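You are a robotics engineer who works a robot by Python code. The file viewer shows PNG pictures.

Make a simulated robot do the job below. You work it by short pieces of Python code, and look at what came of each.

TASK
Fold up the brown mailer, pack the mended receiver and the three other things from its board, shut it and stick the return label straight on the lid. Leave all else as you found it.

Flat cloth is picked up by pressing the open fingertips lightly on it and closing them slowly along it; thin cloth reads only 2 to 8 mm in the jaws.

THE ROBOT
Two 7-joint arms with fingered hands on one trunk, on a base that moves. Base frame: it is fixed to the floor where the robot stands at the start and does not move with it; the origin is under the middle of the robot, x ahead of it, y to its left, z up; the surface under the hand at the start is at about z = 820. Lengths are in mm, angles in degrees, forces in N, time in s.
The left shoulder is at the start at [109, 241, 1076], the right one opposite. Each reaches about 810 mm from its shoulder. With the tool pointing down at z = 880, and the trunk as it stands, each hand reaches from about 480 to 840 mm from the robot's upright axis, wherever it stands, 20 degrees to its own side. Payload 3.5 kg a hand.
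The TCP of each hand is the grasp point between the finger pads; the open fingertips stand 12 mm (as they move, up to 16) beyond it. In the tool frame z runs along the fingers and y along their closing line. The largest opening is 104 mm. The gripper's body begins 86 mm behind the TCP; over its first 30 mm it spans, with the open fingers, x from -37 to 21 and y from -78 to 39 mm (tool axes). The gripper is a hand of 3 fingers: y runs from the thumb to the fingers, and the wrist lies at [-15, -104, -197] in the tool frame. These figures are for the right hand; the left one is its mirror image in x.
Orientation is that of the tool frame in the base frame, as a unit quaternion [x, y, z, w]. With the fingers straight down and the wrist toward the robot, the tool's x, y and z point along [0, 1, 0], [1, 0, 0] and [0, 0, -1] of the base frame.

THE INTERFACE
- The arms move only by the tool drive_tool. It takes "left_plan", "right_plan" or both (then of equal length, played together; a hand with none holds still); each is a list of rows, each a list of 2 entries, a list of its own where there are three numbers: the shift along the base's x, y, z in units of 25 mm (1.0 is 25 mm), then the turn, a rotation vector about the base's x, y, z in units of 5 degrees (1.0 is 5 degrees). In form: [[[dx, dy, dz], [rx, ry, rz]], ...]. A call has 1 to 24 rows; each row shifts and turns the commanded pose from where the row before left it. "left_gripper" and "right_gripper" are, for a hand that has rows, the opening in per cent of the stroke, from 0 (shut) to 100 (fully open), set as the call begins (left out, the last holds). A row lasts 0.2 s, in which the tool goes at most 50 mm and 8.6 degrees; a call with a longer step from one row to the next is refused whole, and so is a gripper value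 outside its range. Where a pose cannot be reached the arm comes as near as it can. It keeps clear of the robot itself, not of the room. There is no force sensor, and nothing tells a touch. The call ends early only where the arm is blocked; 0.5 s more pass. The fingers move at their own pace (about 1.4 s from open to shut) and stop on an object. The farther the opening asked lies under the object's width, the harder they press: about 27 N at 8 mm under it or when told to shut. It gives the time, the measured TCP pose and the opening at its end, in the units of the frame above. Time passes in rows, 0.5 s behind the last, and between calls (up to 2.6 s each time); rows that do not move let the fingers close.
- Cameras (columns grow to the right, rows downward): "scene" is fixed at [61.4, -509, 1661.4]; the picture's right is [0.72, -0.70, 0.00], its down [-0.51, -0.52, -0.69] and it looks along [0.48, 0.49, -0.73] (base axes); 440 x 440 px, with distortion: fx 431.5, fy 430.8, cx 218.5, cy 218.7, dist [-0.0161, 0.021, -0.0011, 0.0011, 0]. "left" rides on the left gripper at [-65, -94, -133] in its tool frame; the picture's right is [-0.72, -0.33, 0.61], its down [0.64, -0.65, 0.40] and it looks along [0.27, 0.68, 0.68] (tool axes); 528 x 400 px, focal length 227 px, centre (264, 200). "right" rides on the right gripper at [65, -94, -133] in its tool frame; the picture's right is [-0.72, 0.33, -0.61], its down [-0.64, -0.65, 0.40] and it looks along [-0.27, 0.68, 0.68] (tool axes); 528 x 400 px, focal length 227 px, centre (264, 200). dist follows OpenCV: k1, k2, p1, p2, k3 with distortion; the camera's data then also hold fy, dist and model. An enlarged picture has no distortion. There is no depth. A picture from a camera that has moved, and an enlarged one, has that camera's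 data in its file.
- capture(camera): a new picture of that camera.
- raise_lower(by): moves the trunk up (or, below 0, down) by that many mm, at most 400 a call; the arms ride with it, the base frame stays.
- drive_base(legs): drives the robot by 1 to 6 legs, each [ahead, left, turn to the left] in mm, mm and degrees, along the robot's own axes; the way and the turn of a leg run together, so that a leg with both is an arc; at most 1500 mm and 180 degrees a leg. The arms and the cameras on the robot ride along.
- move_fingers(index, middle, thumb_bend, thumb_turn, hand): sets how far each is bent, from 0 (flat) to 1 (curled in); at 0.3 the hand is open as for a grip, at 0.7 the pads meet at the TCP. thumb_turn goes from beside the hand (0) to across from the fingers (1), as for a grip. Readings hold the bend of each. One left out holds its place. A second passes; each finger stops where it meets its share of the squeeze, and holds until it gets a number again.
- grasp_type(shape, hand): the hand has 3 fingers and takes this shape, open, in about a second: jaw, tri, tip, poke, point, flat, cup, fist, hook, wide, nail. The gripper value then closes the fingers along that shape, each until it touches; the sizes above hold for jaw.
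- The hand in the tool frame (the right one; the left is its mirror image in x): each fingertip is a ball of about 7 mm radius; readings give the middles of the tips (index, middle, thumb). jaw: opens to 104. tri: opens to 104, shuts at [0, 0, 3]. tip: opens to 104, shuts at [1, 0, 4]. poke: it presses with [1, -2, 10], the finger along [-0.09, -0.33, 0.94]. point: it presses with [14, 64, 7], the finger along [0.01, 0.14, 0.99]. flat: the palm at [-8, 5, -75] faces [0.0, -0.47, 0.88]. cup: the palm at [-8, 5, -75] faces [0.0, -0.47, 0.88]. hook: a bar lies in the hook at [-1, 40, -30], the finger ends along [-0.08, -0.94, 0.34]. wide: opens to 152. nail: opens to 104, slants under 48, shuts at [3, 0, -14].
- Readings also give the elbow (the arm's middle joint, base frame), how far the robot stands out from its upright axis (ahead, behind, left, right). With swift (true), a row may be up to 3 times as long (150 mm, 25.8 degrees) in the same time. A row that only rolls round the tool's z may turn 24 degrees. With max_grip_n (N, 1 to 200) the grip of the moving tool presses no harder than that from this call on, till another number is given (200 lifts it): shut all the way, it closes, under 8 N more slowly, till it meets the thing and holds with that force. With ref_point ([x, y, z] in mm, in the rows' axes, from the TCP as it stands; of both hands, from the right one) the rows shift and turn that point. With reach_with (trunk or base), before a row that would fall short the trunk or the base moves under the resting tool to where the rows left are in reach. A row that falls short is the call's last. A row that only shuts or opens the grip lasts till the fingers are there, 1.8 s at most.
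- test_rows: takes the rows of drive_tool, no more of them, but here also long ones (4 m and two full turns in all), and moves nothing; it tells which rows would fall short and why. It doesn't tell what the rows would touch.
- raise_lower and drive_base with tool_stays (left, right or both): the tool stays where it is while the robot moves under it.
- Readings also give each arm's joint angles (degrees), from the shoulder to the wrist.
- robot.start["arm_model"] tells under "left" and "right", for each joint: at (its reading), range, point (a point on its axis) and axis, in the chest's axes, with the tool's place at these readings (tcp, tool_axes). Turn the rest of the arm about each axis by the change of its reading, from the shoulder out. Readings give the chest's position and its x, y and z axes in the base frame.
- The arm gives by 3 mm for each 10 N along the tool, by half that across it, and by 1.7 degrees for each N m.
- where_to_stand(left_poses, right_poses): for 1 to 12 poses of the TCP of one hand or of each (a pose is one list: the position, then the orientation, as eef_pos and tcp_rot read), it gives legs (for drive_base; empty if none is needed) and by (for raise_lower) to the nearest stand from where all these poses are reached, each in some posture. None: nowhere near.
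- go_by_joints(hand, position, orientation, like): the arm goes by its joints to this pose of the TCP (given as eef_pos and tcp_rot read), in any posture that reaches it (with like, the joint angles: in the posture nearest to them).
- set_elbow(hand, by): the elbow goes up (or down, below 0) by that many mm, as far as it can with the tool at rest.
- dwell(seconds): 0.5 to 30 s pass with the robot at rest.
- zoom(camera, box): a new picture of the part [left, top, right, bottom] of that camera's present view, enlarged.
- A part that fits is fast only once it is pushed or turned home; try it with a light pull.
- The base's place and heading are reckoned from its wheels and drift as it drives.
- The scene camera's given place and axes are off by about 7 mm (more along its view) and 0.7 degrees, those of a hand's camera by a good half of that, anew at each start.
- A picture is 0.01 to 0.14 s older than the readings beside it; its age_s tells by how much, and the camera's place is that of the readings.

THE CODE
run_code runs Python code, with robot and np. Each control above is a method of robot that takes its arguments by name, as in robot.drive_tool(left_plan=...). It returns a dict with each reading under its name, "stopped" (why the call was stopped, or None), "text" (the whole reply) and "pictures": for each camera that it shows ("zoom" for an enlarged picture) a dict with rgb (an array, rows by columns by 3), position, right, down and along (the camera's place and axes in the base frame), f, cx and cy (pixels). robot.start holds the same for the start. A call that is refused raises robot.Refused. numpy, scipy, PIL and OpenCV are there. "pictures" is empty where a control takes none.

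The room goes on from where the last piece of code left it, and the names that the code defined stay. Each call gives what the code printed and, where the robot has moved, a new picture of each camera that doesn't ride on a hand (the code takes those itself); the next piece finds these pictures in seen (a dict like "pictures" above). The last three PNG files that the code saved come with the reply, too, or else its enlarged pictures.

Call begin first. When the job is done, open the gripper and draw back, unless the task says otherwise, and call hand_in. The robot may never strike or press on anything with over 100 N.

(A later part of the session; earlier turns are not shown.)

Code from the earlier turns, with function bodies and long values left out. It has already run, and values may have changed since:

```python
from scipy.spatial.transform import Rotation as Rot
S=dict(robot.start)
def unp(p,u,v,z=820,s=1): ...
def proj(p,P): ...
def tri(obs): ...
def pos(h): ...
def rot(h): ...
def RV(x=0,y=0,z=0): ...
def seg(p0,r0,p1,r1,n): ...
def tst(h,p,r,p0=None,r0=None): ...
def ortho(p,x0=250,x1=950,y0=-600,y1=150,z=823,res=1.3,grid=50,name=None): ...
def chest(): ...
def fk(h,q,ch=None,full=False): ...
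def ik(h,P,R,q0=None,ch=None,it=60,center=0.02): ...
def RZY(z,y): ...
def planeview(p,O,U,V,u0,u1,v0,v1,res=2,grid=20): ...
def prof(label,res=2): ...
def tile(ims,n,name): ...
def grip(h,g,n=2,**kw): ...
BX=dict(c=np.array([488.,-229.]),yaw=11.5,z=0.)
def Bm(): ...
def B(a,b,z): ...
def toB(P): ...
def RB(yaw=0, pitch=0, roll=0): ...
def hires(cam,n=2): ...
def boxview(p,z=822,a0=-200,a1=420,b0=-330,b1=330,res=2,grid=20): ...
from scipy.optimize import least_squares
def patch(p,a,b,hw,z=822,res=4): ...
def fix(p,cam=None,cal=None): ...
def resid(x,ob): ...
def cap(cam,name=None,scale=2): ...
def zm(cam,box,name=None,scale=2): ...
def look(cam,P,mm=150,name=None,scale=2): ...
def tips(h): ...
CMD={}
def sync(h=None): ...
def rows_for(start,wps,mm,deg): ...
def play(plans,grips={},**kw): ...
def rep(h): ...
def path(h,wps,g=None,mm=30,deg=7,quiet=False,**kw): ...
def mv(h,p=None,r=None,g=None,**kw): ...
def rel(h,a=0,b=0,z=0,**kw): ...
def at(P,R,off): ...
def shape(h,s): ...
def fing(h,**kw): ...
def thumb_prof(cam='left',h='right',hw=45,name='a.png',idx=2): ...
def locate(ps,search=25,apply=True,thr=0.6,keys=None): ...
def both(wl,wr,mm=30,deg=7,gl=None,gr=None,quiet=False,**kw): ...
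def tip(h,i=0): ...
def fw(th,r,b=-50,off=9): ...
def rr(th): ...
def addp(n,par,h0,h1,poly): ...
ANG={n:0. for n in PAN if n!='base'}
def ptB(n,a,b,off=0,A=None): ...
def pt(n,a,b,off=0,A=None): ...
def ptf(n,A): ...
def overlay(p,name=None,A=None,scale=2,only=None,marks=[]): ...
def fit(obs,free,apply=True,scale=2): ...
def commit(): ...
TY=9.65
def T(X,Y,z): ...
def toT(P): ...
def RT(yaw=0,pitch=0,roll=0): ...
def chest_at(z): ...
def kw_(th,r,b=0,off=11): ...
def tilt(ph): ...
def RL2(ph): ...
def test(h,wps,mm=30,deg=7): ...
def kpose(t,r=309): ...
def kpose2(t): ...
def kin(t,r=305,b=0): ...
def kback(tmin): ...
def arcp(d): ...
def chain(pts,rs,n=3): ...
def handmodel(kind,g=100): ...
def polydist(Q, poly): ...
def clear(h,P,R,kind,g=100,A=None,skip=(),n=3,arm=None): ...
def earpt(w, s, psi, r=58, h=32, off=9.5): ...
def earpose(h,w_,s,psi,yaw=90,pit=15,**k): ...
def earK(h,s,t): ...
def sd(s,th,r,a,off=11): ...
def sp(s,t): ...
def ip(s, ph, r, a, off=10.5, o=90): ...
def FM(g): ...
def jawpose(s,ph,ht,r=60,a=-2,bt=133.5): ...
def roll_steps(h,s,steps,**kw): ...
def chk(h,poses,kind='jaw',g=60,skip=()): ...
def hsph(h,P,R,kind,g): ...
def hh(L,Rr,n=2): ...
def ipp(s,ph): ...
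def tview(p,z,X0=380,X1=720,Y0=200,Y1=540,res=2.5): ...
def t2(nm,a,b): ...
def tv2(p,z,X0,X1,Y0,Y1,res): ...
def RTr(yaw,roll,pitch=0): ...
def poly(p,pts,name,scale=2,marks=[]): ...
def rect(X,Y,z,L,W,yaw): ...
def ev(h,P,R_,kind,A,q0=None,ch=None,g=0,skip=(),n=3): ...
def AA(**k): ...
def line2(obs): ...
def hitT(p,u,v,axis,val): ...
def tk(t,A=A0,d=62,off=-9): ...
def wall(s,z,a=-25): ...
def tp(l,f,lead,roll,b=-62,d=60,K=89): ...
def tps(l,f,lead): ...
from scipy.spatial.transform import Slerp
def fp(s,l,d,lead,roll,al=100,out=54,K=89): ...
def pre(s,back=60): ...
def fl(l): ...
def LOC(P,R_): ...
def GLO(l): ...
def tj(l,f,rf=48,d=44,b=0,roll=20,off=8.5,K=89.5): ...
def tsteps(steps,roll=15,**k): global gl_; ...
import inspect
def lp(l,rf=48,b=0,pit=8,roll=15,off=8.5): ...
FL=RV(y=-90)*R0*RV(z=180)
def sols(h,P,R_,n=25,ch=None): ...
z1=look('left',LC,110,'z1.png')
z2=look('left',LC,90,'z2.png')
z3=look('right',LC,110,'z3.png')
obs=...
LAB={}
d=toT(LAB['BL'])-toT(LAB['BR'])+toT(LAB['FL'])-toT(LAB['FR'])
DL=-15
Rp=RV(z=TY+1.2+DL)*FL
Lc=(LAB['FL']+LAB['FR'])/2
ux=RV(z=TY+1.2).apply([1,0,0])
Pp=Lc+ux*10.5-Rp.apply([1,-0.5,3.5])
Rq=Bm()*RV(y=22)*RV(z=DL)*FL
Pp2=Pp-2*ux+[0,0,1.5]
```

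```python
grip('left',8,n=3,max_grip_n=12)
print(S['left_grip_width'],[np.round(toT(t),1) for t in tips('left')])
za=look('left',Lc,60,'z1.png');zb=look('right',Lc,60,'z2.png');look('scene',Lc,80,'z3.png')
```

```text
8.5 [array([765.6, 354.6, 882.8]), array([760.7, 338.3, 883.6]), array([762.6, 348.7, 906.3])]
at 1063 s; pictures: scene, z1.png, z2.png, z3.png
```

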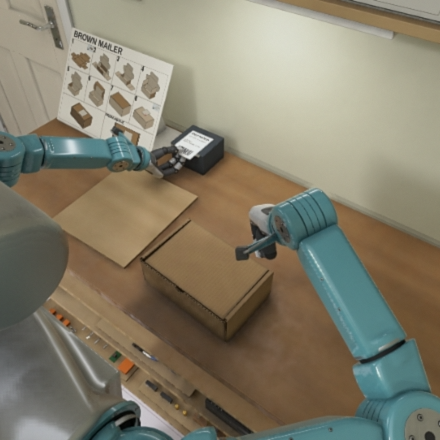

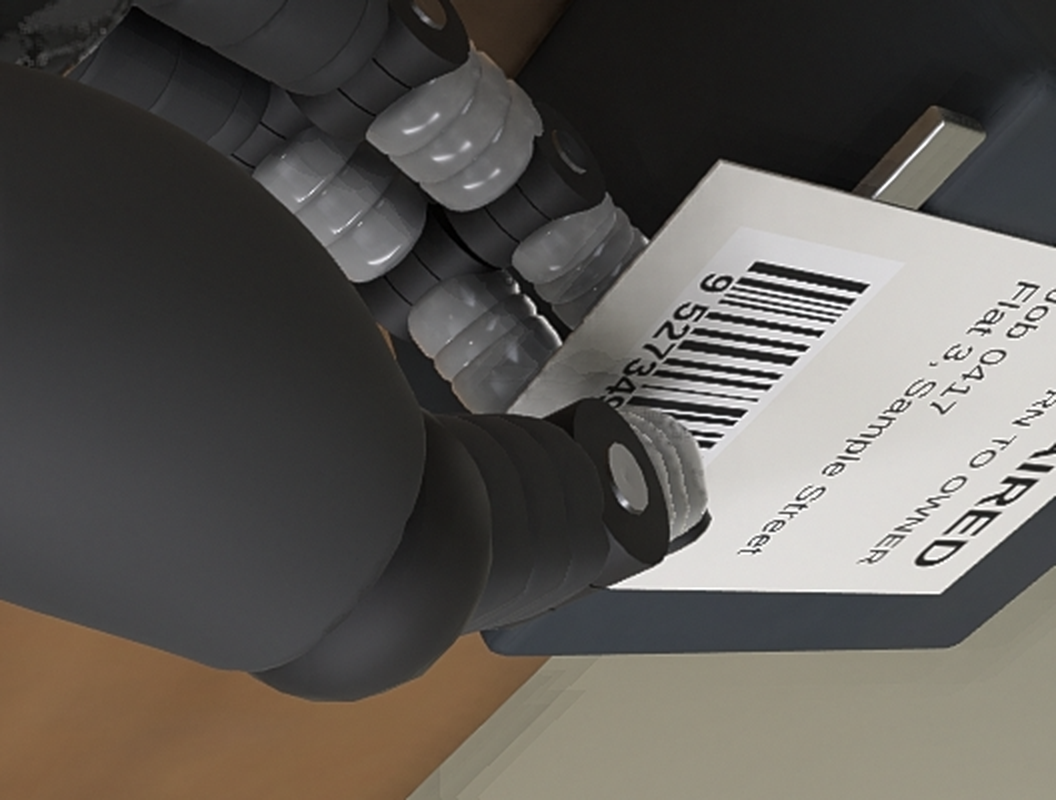

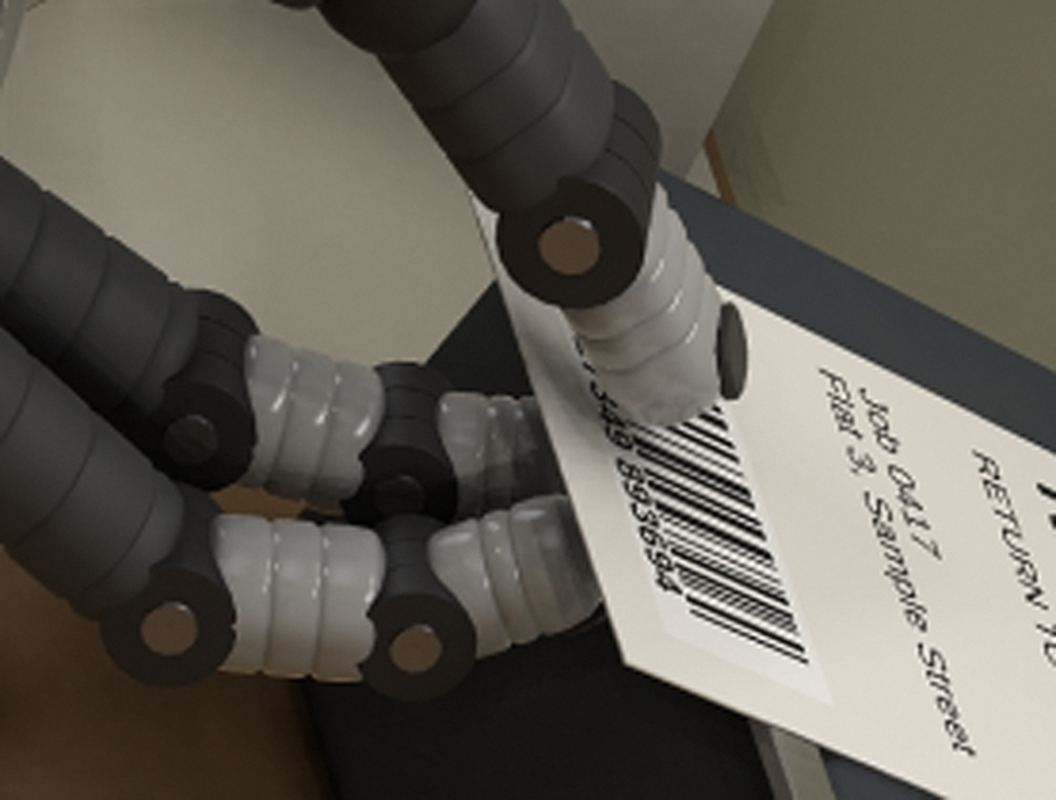

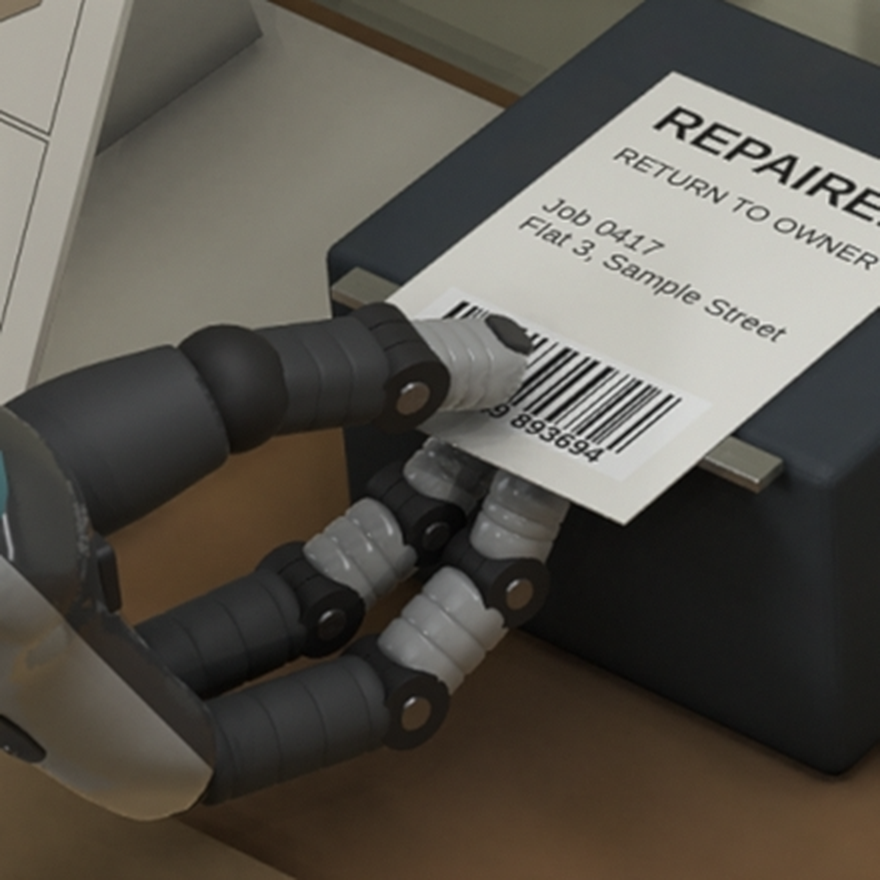

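```python
grip('left',0,n=3,max_grip_n=12)
print(S['left_grip_width'],S['left_fingertips'],S['left_bend'],[np.round(toT(t),1) for t in tips('left')]);rep('left')
za=look('left',Lc+40*ux,90,'z1.png');zb=look('right',Lc+40*ux,90,'z2.png');look('scene',Lc+30*ux,100,'z3.png')
```

```text
0.0 [[-5.3, 4.8, 2.9], [11.1, 6.6, 4.7], [0.2, -5.2, 2.0]] [0.71, 0.7, 0.7, 1.0] [array([764.5, 354.1, 890.1]), array([762.3, 337.8, 888.3]), array([762.3, 349. , 900.1])]
left B [268.2 318.1 894.9] err [ 0.5  1.5 -1.1] rot 0.2 w 0.0 J [88, 37, -108, 57, 73, -13, -153] elb [212, 285, 1115]
at 1064 s; pictures: scene, z1.png, z2.png, z3.png
```

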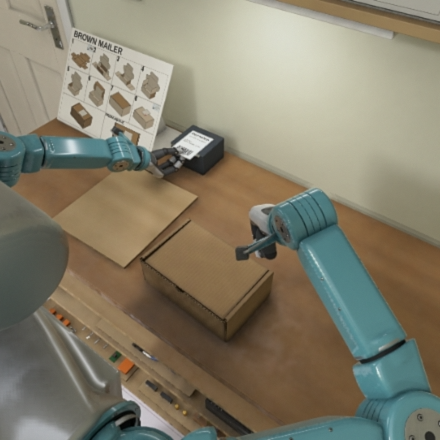

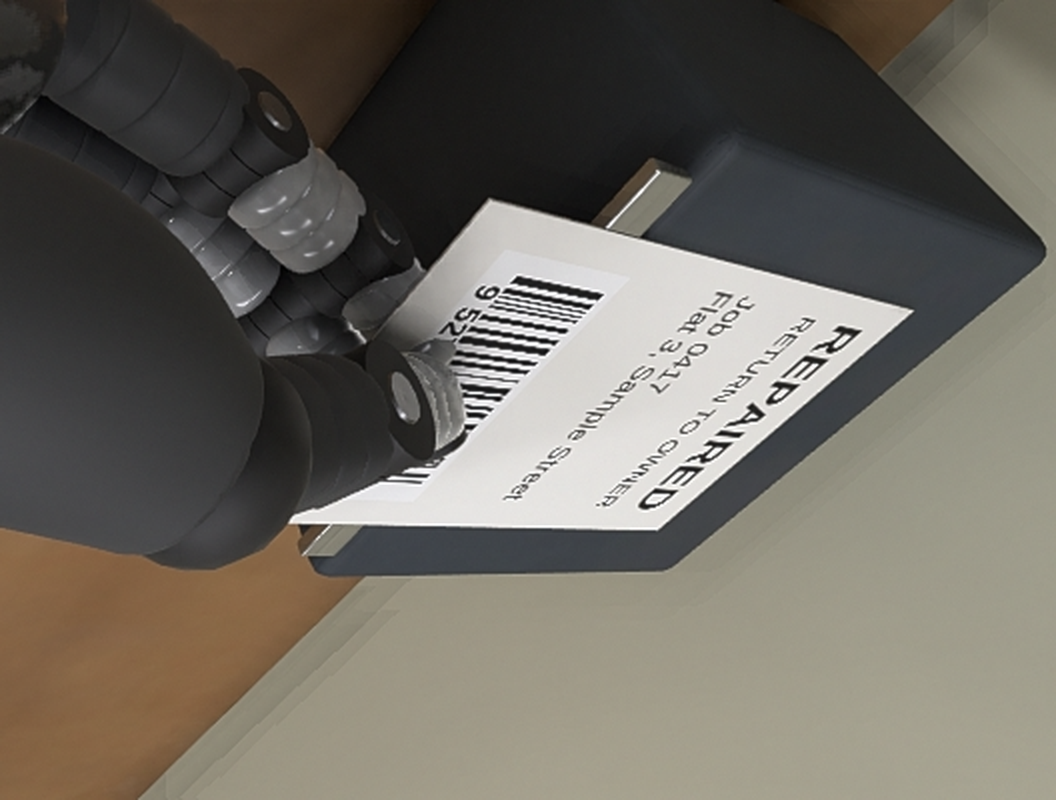

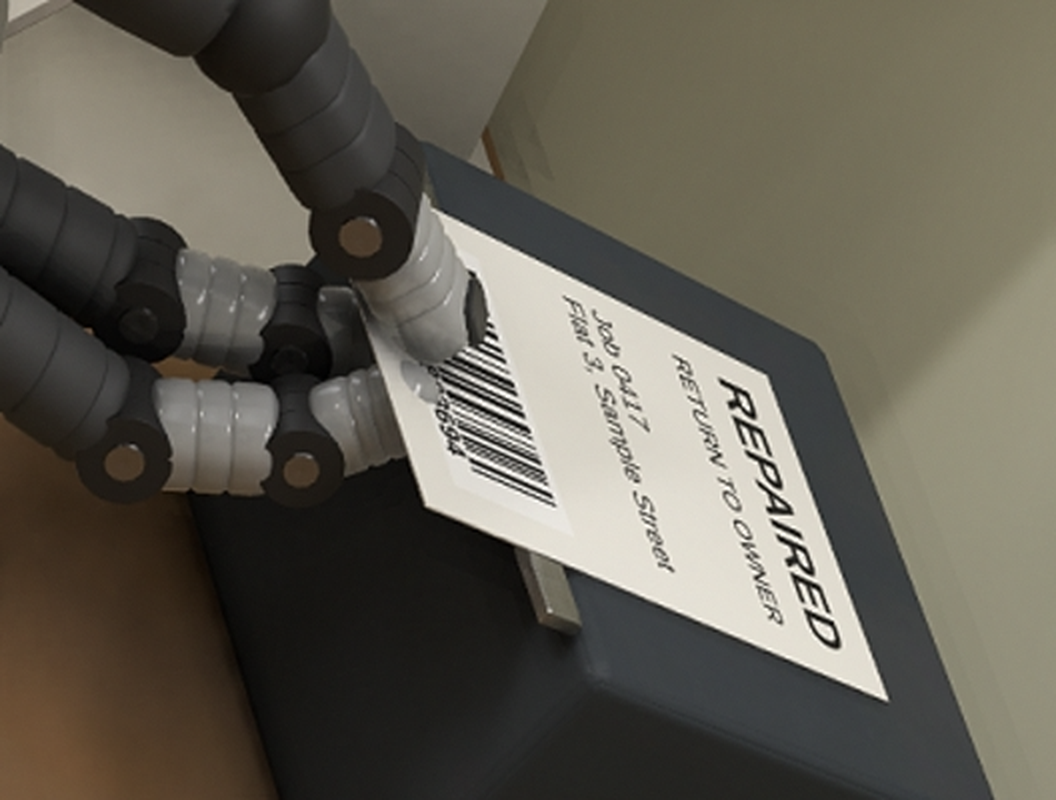

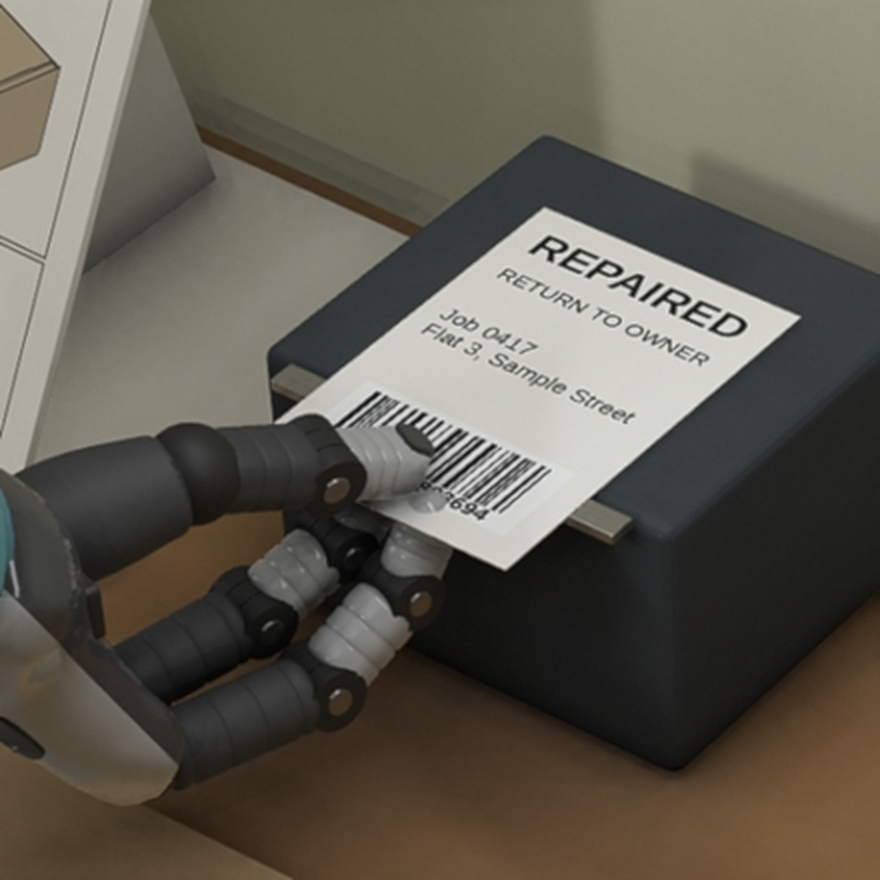

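```python
mv('left',Pp2-12*ux+[0,0,4],Rp,mm=2.5)
print(S['left_grip_width'],S['left_fingertips'],S['left_bend'])
za=look('left',Lc+40*ux,90,'z1.png');zb=look('right',Lc+40*ux,90,'z2.png');look('scene',Lc+30*ux,100,'z3.png')
```

```text
left B [256.5 318.  899.9] err [ 0.8  2.1 -0.1] rot 0.2 w 0.0 J [87, 41, -104, 63, 61, -16, -144] elb [199, 296, 1114]
0.0 [[-5.8, 5.6, 3.5], [10.1, 4.8, 4.1], [0.2, -5.2, 2.0]] [0.71, 0.7, 0.7, 1.0]
at 1066 s; pictures: scene, z1.png, z2.png, z3.png
```

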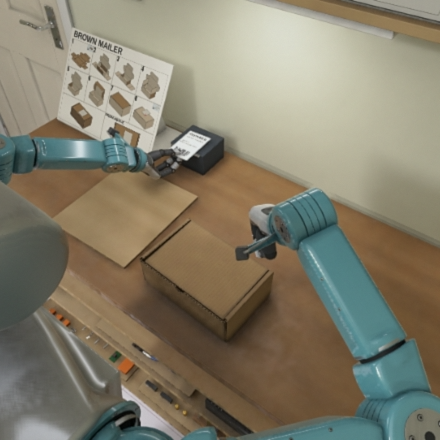

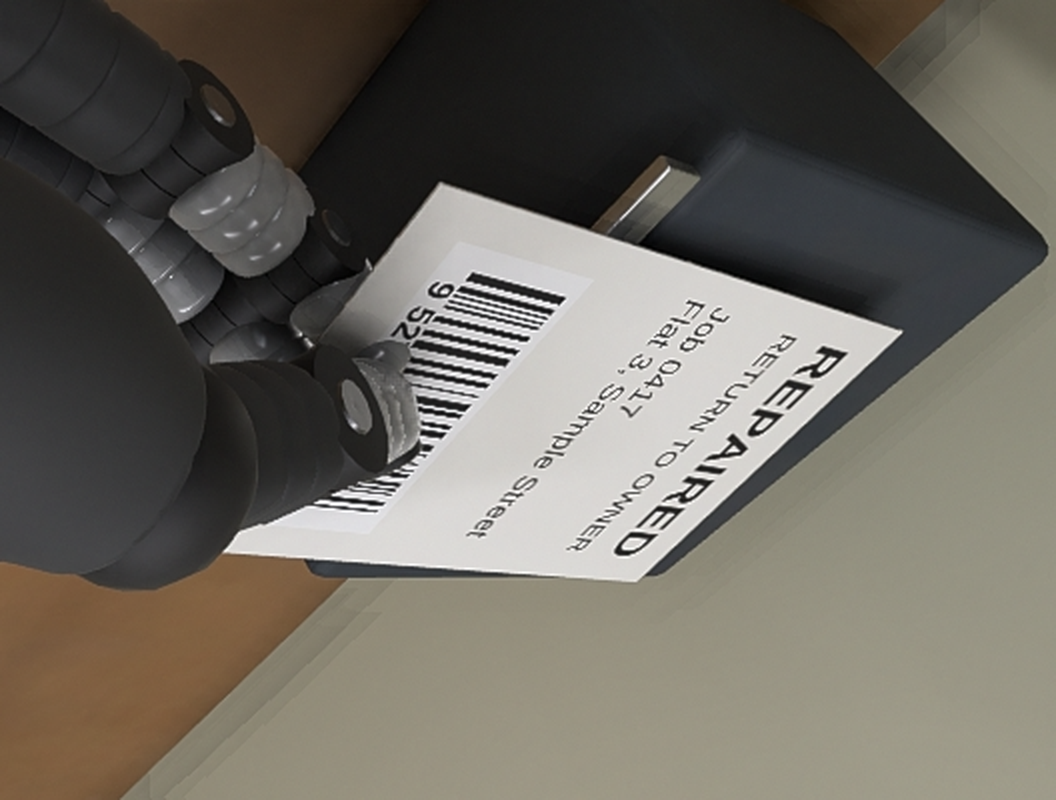

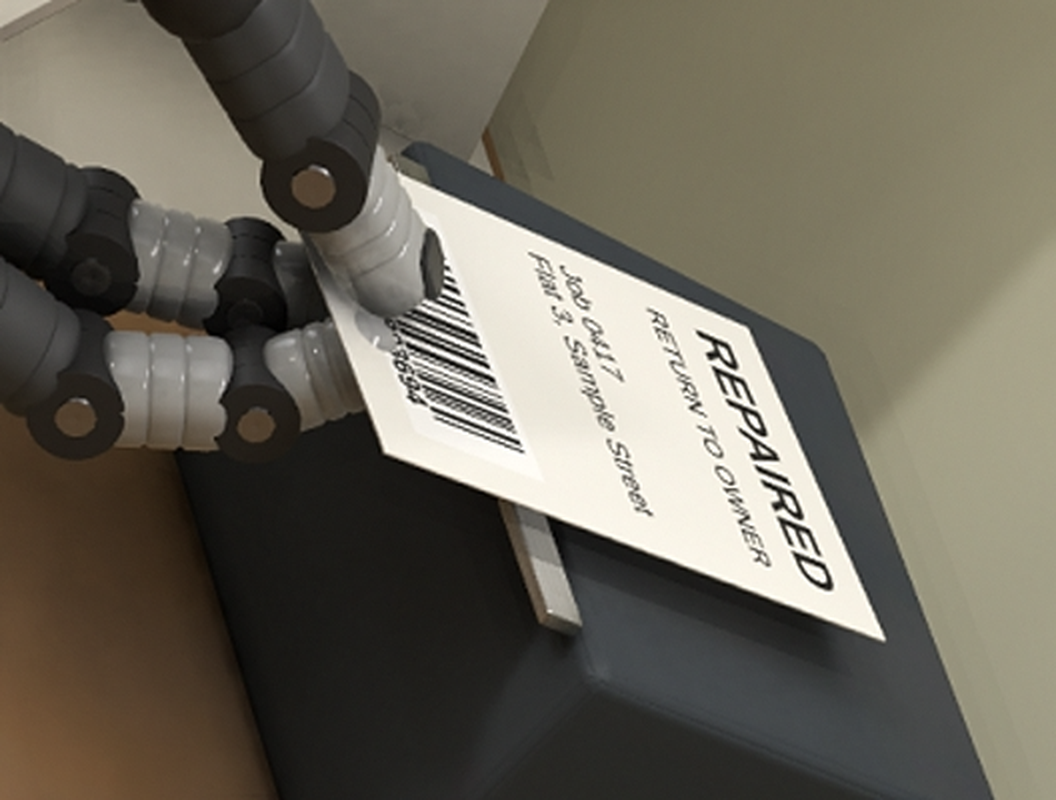

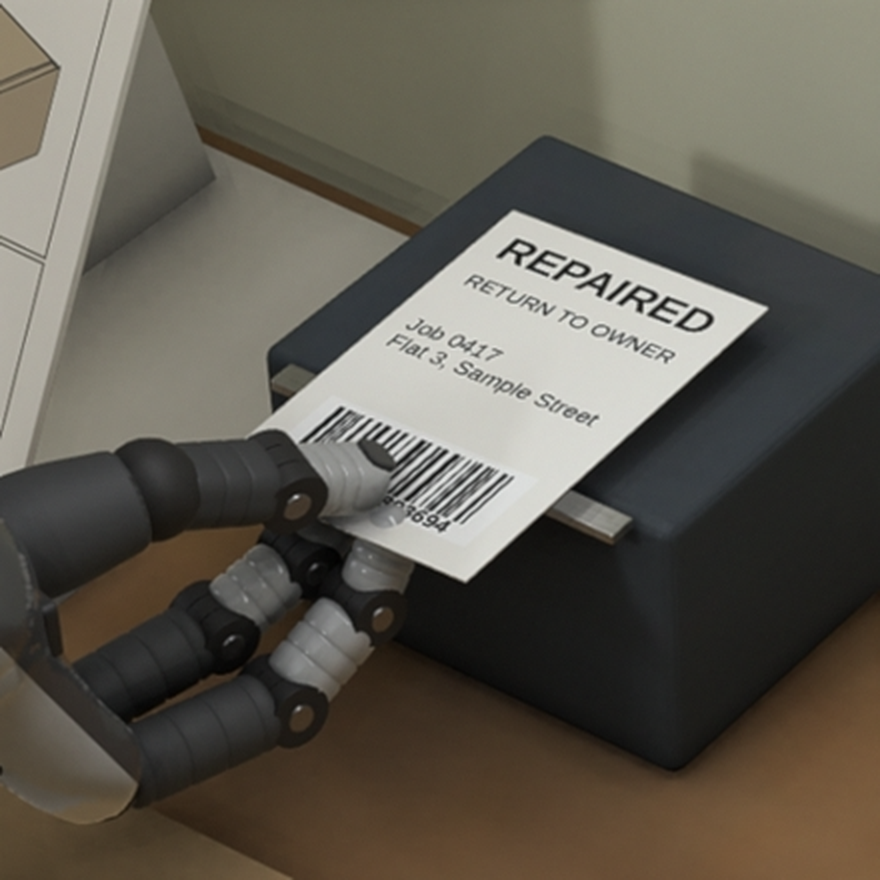

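```python
mv('left',Pp2-50*ux+[0,0,40],Rp,mm=8)
print(S['left_grip_width'],S['left_fingertips'],S['left_bend'])
C_=pos('left')+50*ux
za=look('left',C_,100,'z1.png');zb=look('right',C_,100,'z2.png');zc=look('scene',C_,100,'z3.png')
```

```text
left B [218.3 316.2 934.9] err [ 0.6  2.4 -1.1] rot 0.1 w 0.0 J [88, 51, -99, 81, 48, -25, -134] elb [165, 328, 1133]
0.0 [[-6.7, 4.2, 2.7], [10.1, 4.8, 4.1], [0.2, -5.2, 2.0]] [0.71, 0.7, 0.7, 1.0]
at 1068 s; pictures: scene, z1.png, z2.png, z3.png
```

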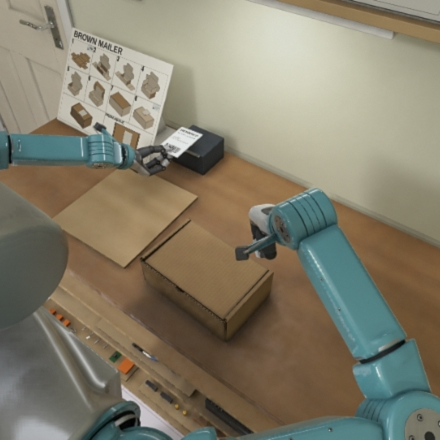

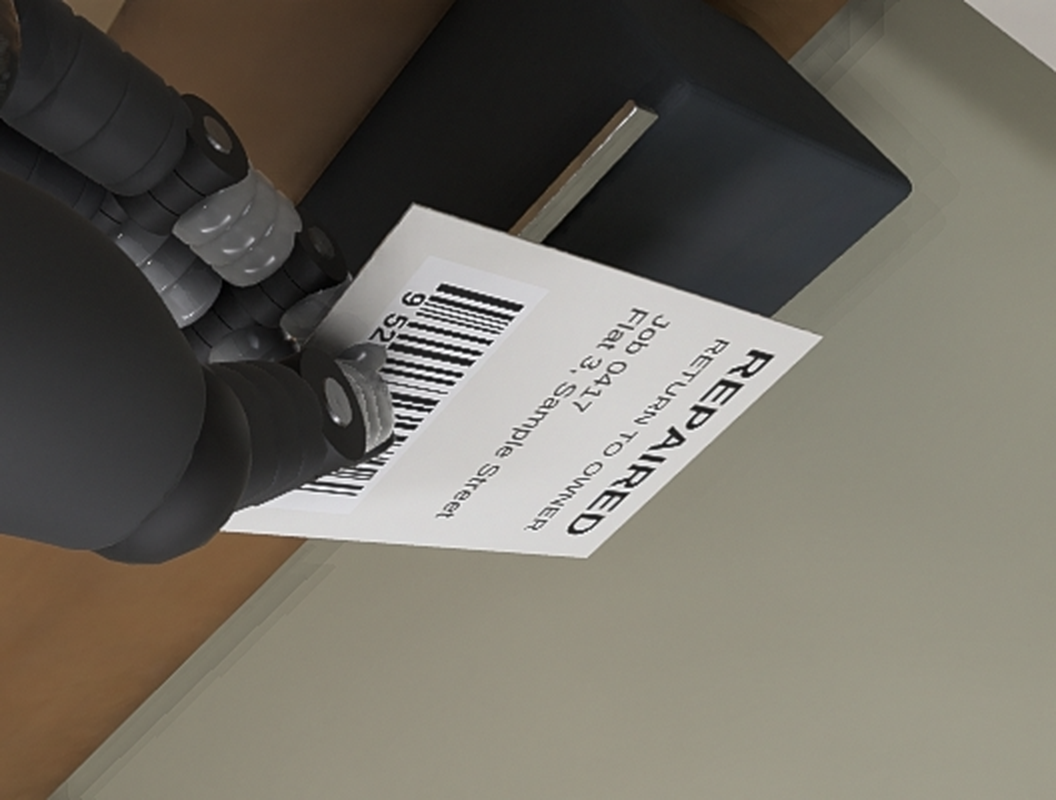

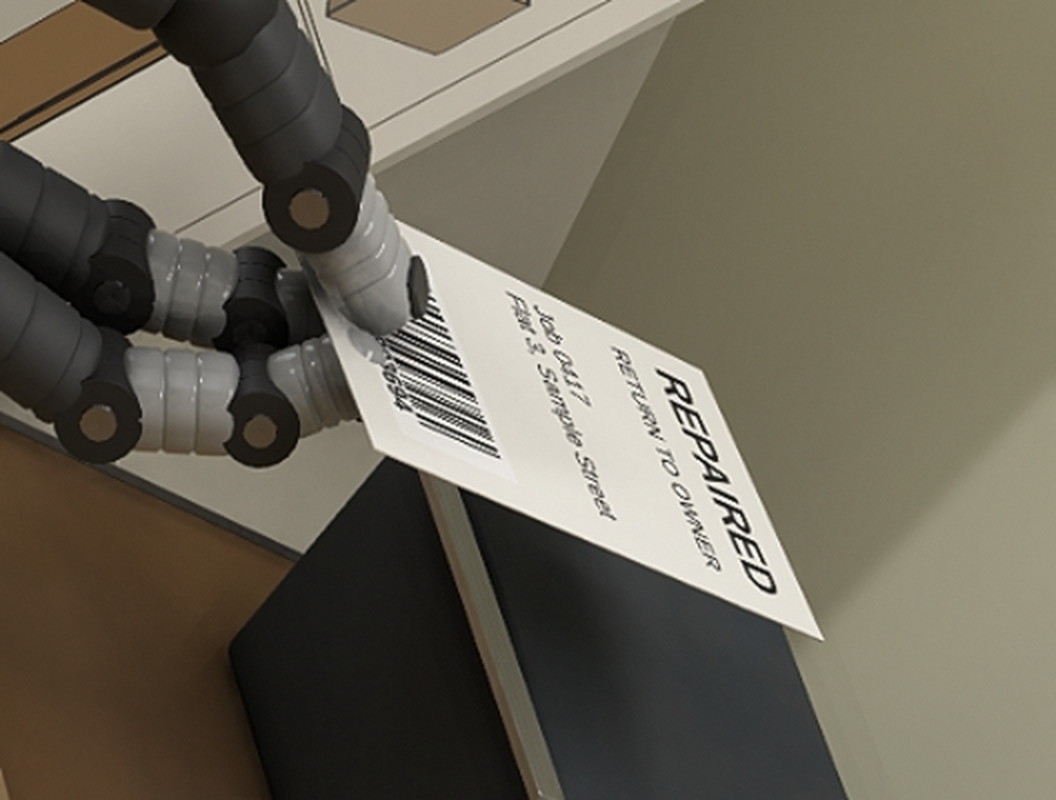

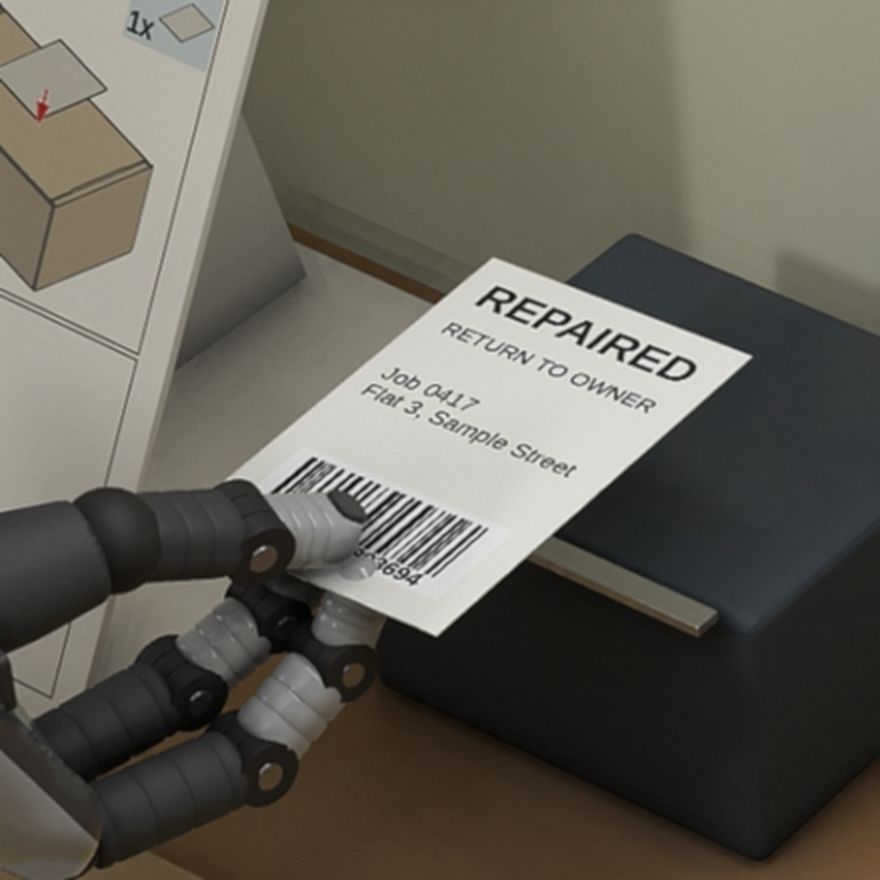

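```python
LCN={'FL':(-57.25,38,0),'FR':(-57.25,-38,0),'BR':(57.25,-38,0),'BL':(57.25,38,0)}
def fitlab(obs,x0,w=None):
    def f(x):
        R_=Rot.from_rotvec(x[3:]);r=[]
        for p,k,u,v in obs:
            X=x[:3]+R_.apply(LCN[k] if isinstance(k,str) else k);r+=list(((proj(p,X)+.5)*2-.5-[u,v])/2*((X-p['position'])@p['along'])/p['f'])
        return np.array(r)
    s=least_squares(f,x0);R_=Rot.from_rotvec(s.x[3:]);print('res',np.round(np.linalg.norm(f(s.x).reshape(-1,2),axis=1),1))
    return s.x[:3],R_
x0=np.r_[C_,RV(z=TY).as_rotvec()]
oL=[(za,'FL',413,204),(za,'BL',823,337),(za,'BR',588,558),(za,'FR',217,530)]
oR=[(zb,'FR',373,448),(zb,'BR',824,640),(zb,'BL',700,366)]
for o in (oL,oL+oR):
    c,RL_=fitlab(o,x0);print(np.round(toT(c),1),np.round((RV(z=-TY)*RL_).as_euler('ZYX',degrees=True),1),'in tool',np.round(rot('left').inv().apply(c-pos('left')),1))
LT=(rot('left').inv().apply(c-pos('left')),rot('left').inv()*RL_)
pb=look('right',B(0,0,910),170,'b.png')
```

```text
res [2.6 2.  2.9 3.3]
[771.4 342.1 932.6] [ 1.  -3.8 -6.2] in tool [-7.2  2.4 61. ]
res [2.4 1.6 2.5 6.3 0.9 0.2 1.9]
[763.1 347.3 937.2] [ 0.8 -3.  -4.1] in tool [-10.3  -2.3  51.7]
at 1068 s; pictures: b.png
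```

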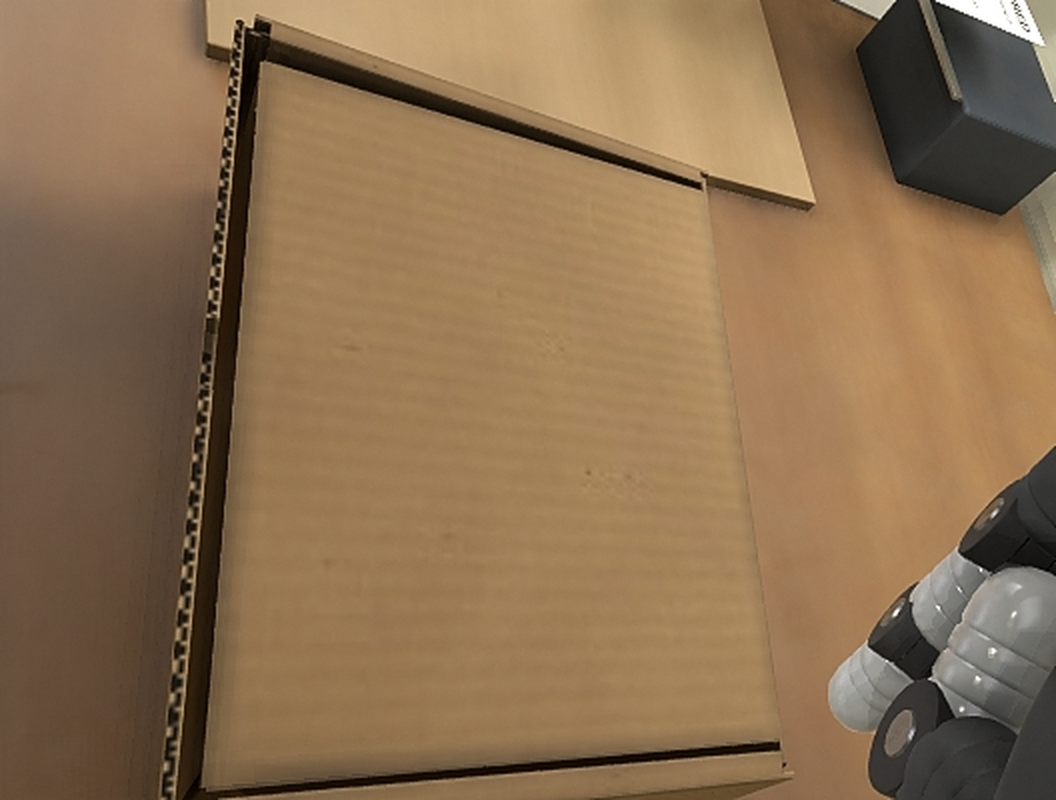

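```python
for o in (oL[:3],oL[:3]+oR):
    c,RL_=fitlab(o,x0);print(np.round(toT(c),1),np.round((RV(z=-TY)*RL_).as_euler('ZYX',degrees=True),1),'in tool',np.round(rot('left').inv().apply(c-pos('left')),1))
LT=(rot('left').inv().apply(c-pos('left')),rot('left').inv()*RL_)
lc={'FL':(261,60),'BL':(707,191),'BR':(779,741),'FR':(204,789)}
for zf,zk in [(907,912),(909,913.5)]:
    Q={k:toB(unp(pb,*v,z=zf if k[0]=='F' else zk,s=2)) for k,v in lc.items()};print({k:np.round(v,1).tolist() for k,v in Q.items()})
    print('yaw L,R,F,K',[round(float(np.degrees(np.arctan2(d[1],d[0]))),2) for d in (Q['BL']-Q['FL'],Q['BR']-Q['FR'])],[round(float(np.degrees(np.arctan2(-d[0],d[1]))),2) for d in (Q['FL']-Q['FR'],Q['BL']-Q['BR'])],np.mean(list(Q.values()),0))
```

```text
res [0. 0. 0.]
[760.  346.8 937.2] [ 0.7 -3.4 -3.5] in tool [-9.1 -2.3 48.8]
res [0.8 0.6 0.9 0.8 0.7 1.1]
[761.1 346.4 937.4] [ 0.9 -3.4 -3.6] in tool [-8.9 -2.5 49.9]
{'FL': [-75.0, 111.9, 907.0], 'BL': [81.2, 109.4, 912.0], 'BR': [72.6, -116.6, 912.0], 'FR': [-81.6, -111.6, 907.0]}
yaw L,R,F,K [-0.91, -1.84] [-1.68, -2.18] [ -0.7  -1.7 909.5]
{'FL': [-75.3, 110.0, 909.0], 'BL': [80.2, 107.9, 913.5], 'BR': [71.6, -116.8, 913.5], 'FR': [-81.8, -111.9, 909.0]}
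yaw L,R,F,K [-0.74, -1.81] [-1.68, -2.18] [ -1.3  -2.7 911.2]
at 1068 s; pictures: none, as the robot has not moved
```

```python
c_=B(-1,-2.2,0);BX['c']=c_[:2].copy();BX['yaw']=BX['yaw']-1.7
ANG.update(lid=92.8,tuck=88,dL=90,dR=90)
zl=lambda a:909.8+a*0.032
BL0=-18.5
def labpose(th,up=0,da=0,db=0,dy=0):
    Rl=Bm()*RV(z=dy)*RV(y=th);E=B(57.25+da,BL0+db,zl(57)+.5+up);return E-Rl.apply([57.25,0,0]),Rl
def handfor(c,Rl):
    R_=Rl*LT[1].inv();return c-R_.apply(LT[0]),R_
q=None
for th in [16,19,22]:
    P,R_=handfor(*labpose(th));q,s=ev('left',P,R_,'jaw',ANG,q0=[97,15,-100,125,50,-81,-79],g=0);print(th,np.round(toB(P),1),np.round(q),s)
P,R_=handfor(*labpose(20))
for ex in [10,20,25]:
    R2=R_*RV(x=-ex);print('tool z',np.round(Bm().inv().apply(R2.apply([0,0,1])),2))
    P2=B(-46,BL0,zl(-46)+11)-R2.apply([2,5,3.5]);q,s=ev('left',P2,R2,'jaw',ANG,q0=q,g=0);print(ex,np.round(q),s)
    P3=P2+Bm().apply([-40,0,8]);q2,s=ev('left',P3,R2,'jaw',ANG,q0=q,g=0);print(ex,'back',np.round(q2),s)
for yw in [50,70,85]:
    Rr=RB(yw,0,0);Pr=B(48,BL0,zl(48)+3+10);qr,s=ev('right',Pr,Rr,'poke',ANG,skip=('lid',));print(yw,np.round(qr),s,hh((P,R_,'jaw',0),(Pr,Rr,'poke',0)),hh((P2,R2,'jaw',50),(Pr,Rr,'poke',0)))
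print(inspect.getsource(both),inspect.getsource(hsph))
```

```text
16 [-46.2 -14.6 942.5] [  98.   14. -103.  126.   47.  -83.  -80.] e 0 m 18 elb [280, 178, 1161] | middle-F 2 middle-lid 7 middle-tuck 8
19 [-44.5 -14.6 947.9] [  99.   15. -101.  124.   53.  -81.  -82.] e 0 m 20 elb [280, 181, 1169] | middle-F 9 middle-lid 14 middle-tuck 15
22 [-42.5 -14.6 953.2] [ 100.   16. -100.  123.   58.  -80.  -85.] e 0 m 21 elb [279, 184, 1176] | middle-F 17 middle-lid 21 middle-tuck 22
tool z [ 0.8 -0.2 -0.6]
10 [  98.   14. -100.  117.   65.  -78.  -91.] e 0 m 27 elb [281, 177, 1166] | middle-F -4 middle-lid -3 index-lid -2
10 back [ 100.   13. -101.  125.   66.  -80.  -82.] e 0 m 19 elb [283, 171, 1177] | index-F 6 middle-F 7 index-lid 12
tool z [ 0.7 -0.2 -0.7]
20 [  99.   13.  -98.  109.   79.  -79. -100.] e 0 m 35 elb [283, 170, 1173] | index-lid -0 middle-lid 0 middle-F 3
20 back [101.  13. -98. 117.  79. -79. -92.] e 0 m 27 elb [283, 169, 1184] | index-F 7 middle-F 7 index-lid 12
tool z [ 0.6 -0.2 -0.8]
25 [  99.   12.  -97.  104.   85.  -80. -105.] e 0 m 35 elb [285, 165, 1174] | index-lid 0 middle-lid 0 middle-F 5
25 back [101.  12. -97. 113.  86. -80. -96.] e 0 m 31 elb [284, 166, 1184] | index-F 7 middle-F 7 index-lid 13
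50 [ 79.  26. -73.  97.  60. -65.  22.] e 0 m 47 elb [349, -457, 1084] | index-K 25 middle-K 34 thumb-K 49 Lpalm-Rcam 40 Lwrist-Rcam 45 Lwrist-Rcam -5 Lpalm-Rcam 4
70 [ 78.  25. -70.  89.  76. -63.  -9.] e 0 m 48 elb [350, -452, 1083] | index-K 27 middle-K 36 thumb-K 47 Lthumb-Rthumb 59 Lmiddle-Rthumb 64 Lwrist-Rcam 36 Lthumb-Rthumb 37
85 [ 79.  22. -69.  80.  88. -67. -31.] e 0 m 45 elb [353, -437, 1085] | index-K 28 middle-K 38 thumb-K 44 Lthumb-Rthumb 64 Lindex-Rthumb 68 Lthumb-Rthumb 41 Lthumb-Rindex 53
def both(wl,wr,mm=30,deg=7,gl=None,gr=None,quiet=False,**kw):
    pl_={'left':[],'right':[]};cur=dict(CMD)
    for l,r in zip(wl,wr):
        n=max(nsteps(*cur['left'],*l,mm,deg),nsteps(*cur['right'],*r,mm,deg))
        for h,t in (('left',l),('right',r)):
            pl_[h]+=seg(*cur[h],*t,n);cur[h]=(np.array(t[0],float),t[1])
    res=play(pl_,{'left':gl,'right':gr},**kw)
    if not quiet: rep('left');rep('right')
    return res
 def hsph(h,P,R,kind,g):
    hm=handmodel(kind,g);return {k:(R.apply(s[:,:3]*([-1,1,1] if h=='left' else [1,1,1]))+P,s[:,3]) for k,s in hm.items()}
at 1068 s; pictures: none, as the robot has not moved
```

```python
Rr=RB(85,0,0)
wr=[(B(48,-90,1010),Rr)];test('right',wr);path('right',wr,None)
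Pq,Rq=handfor(*labpose(18,30))
Pl,Rl=CMD['left']
wl=[(T(640,290,990),Rl),(T(520,120,1000),Slerp([0,1],Rot.concatenate([Rl,Rq]))(0.7)),(Pq,Rq)]
ok=test('left',wl)
if ok:
    path('left',wl,None,mm=18,deg=4)
    print(S['left_fingertips'])
    C_=labpose(18,30)[0]
    za=look('left',C_,130,'z1.png');zb=look('right',C_,130,'z2.png');zc=look('scene',C_,170,'z3.png')
```

```text
every row is in reach
right B [  47.1  -89.4 1008.9] err [-0.9  0.6 -1.1] rot 0.3 w 0.0 J [84, 32, -61, 86, 95, -78, -32] elb [350, -485, 1118]
every row is in reach
left B [-44.6 -13.4 976.1] err [ 0.6  1.2 -0. ] rot 0.2 w 0.0 J [94, 16, -92, 126, 53, -90, -87] elb [277, 186, 1145]
[[-4.7, 5.1, 3.0], [10.1, 4.8, 4.1], [0.2, -5.2, 2.0]]
at 1075 s; pictures: scene, z1.png, z2.png, z3.png
```

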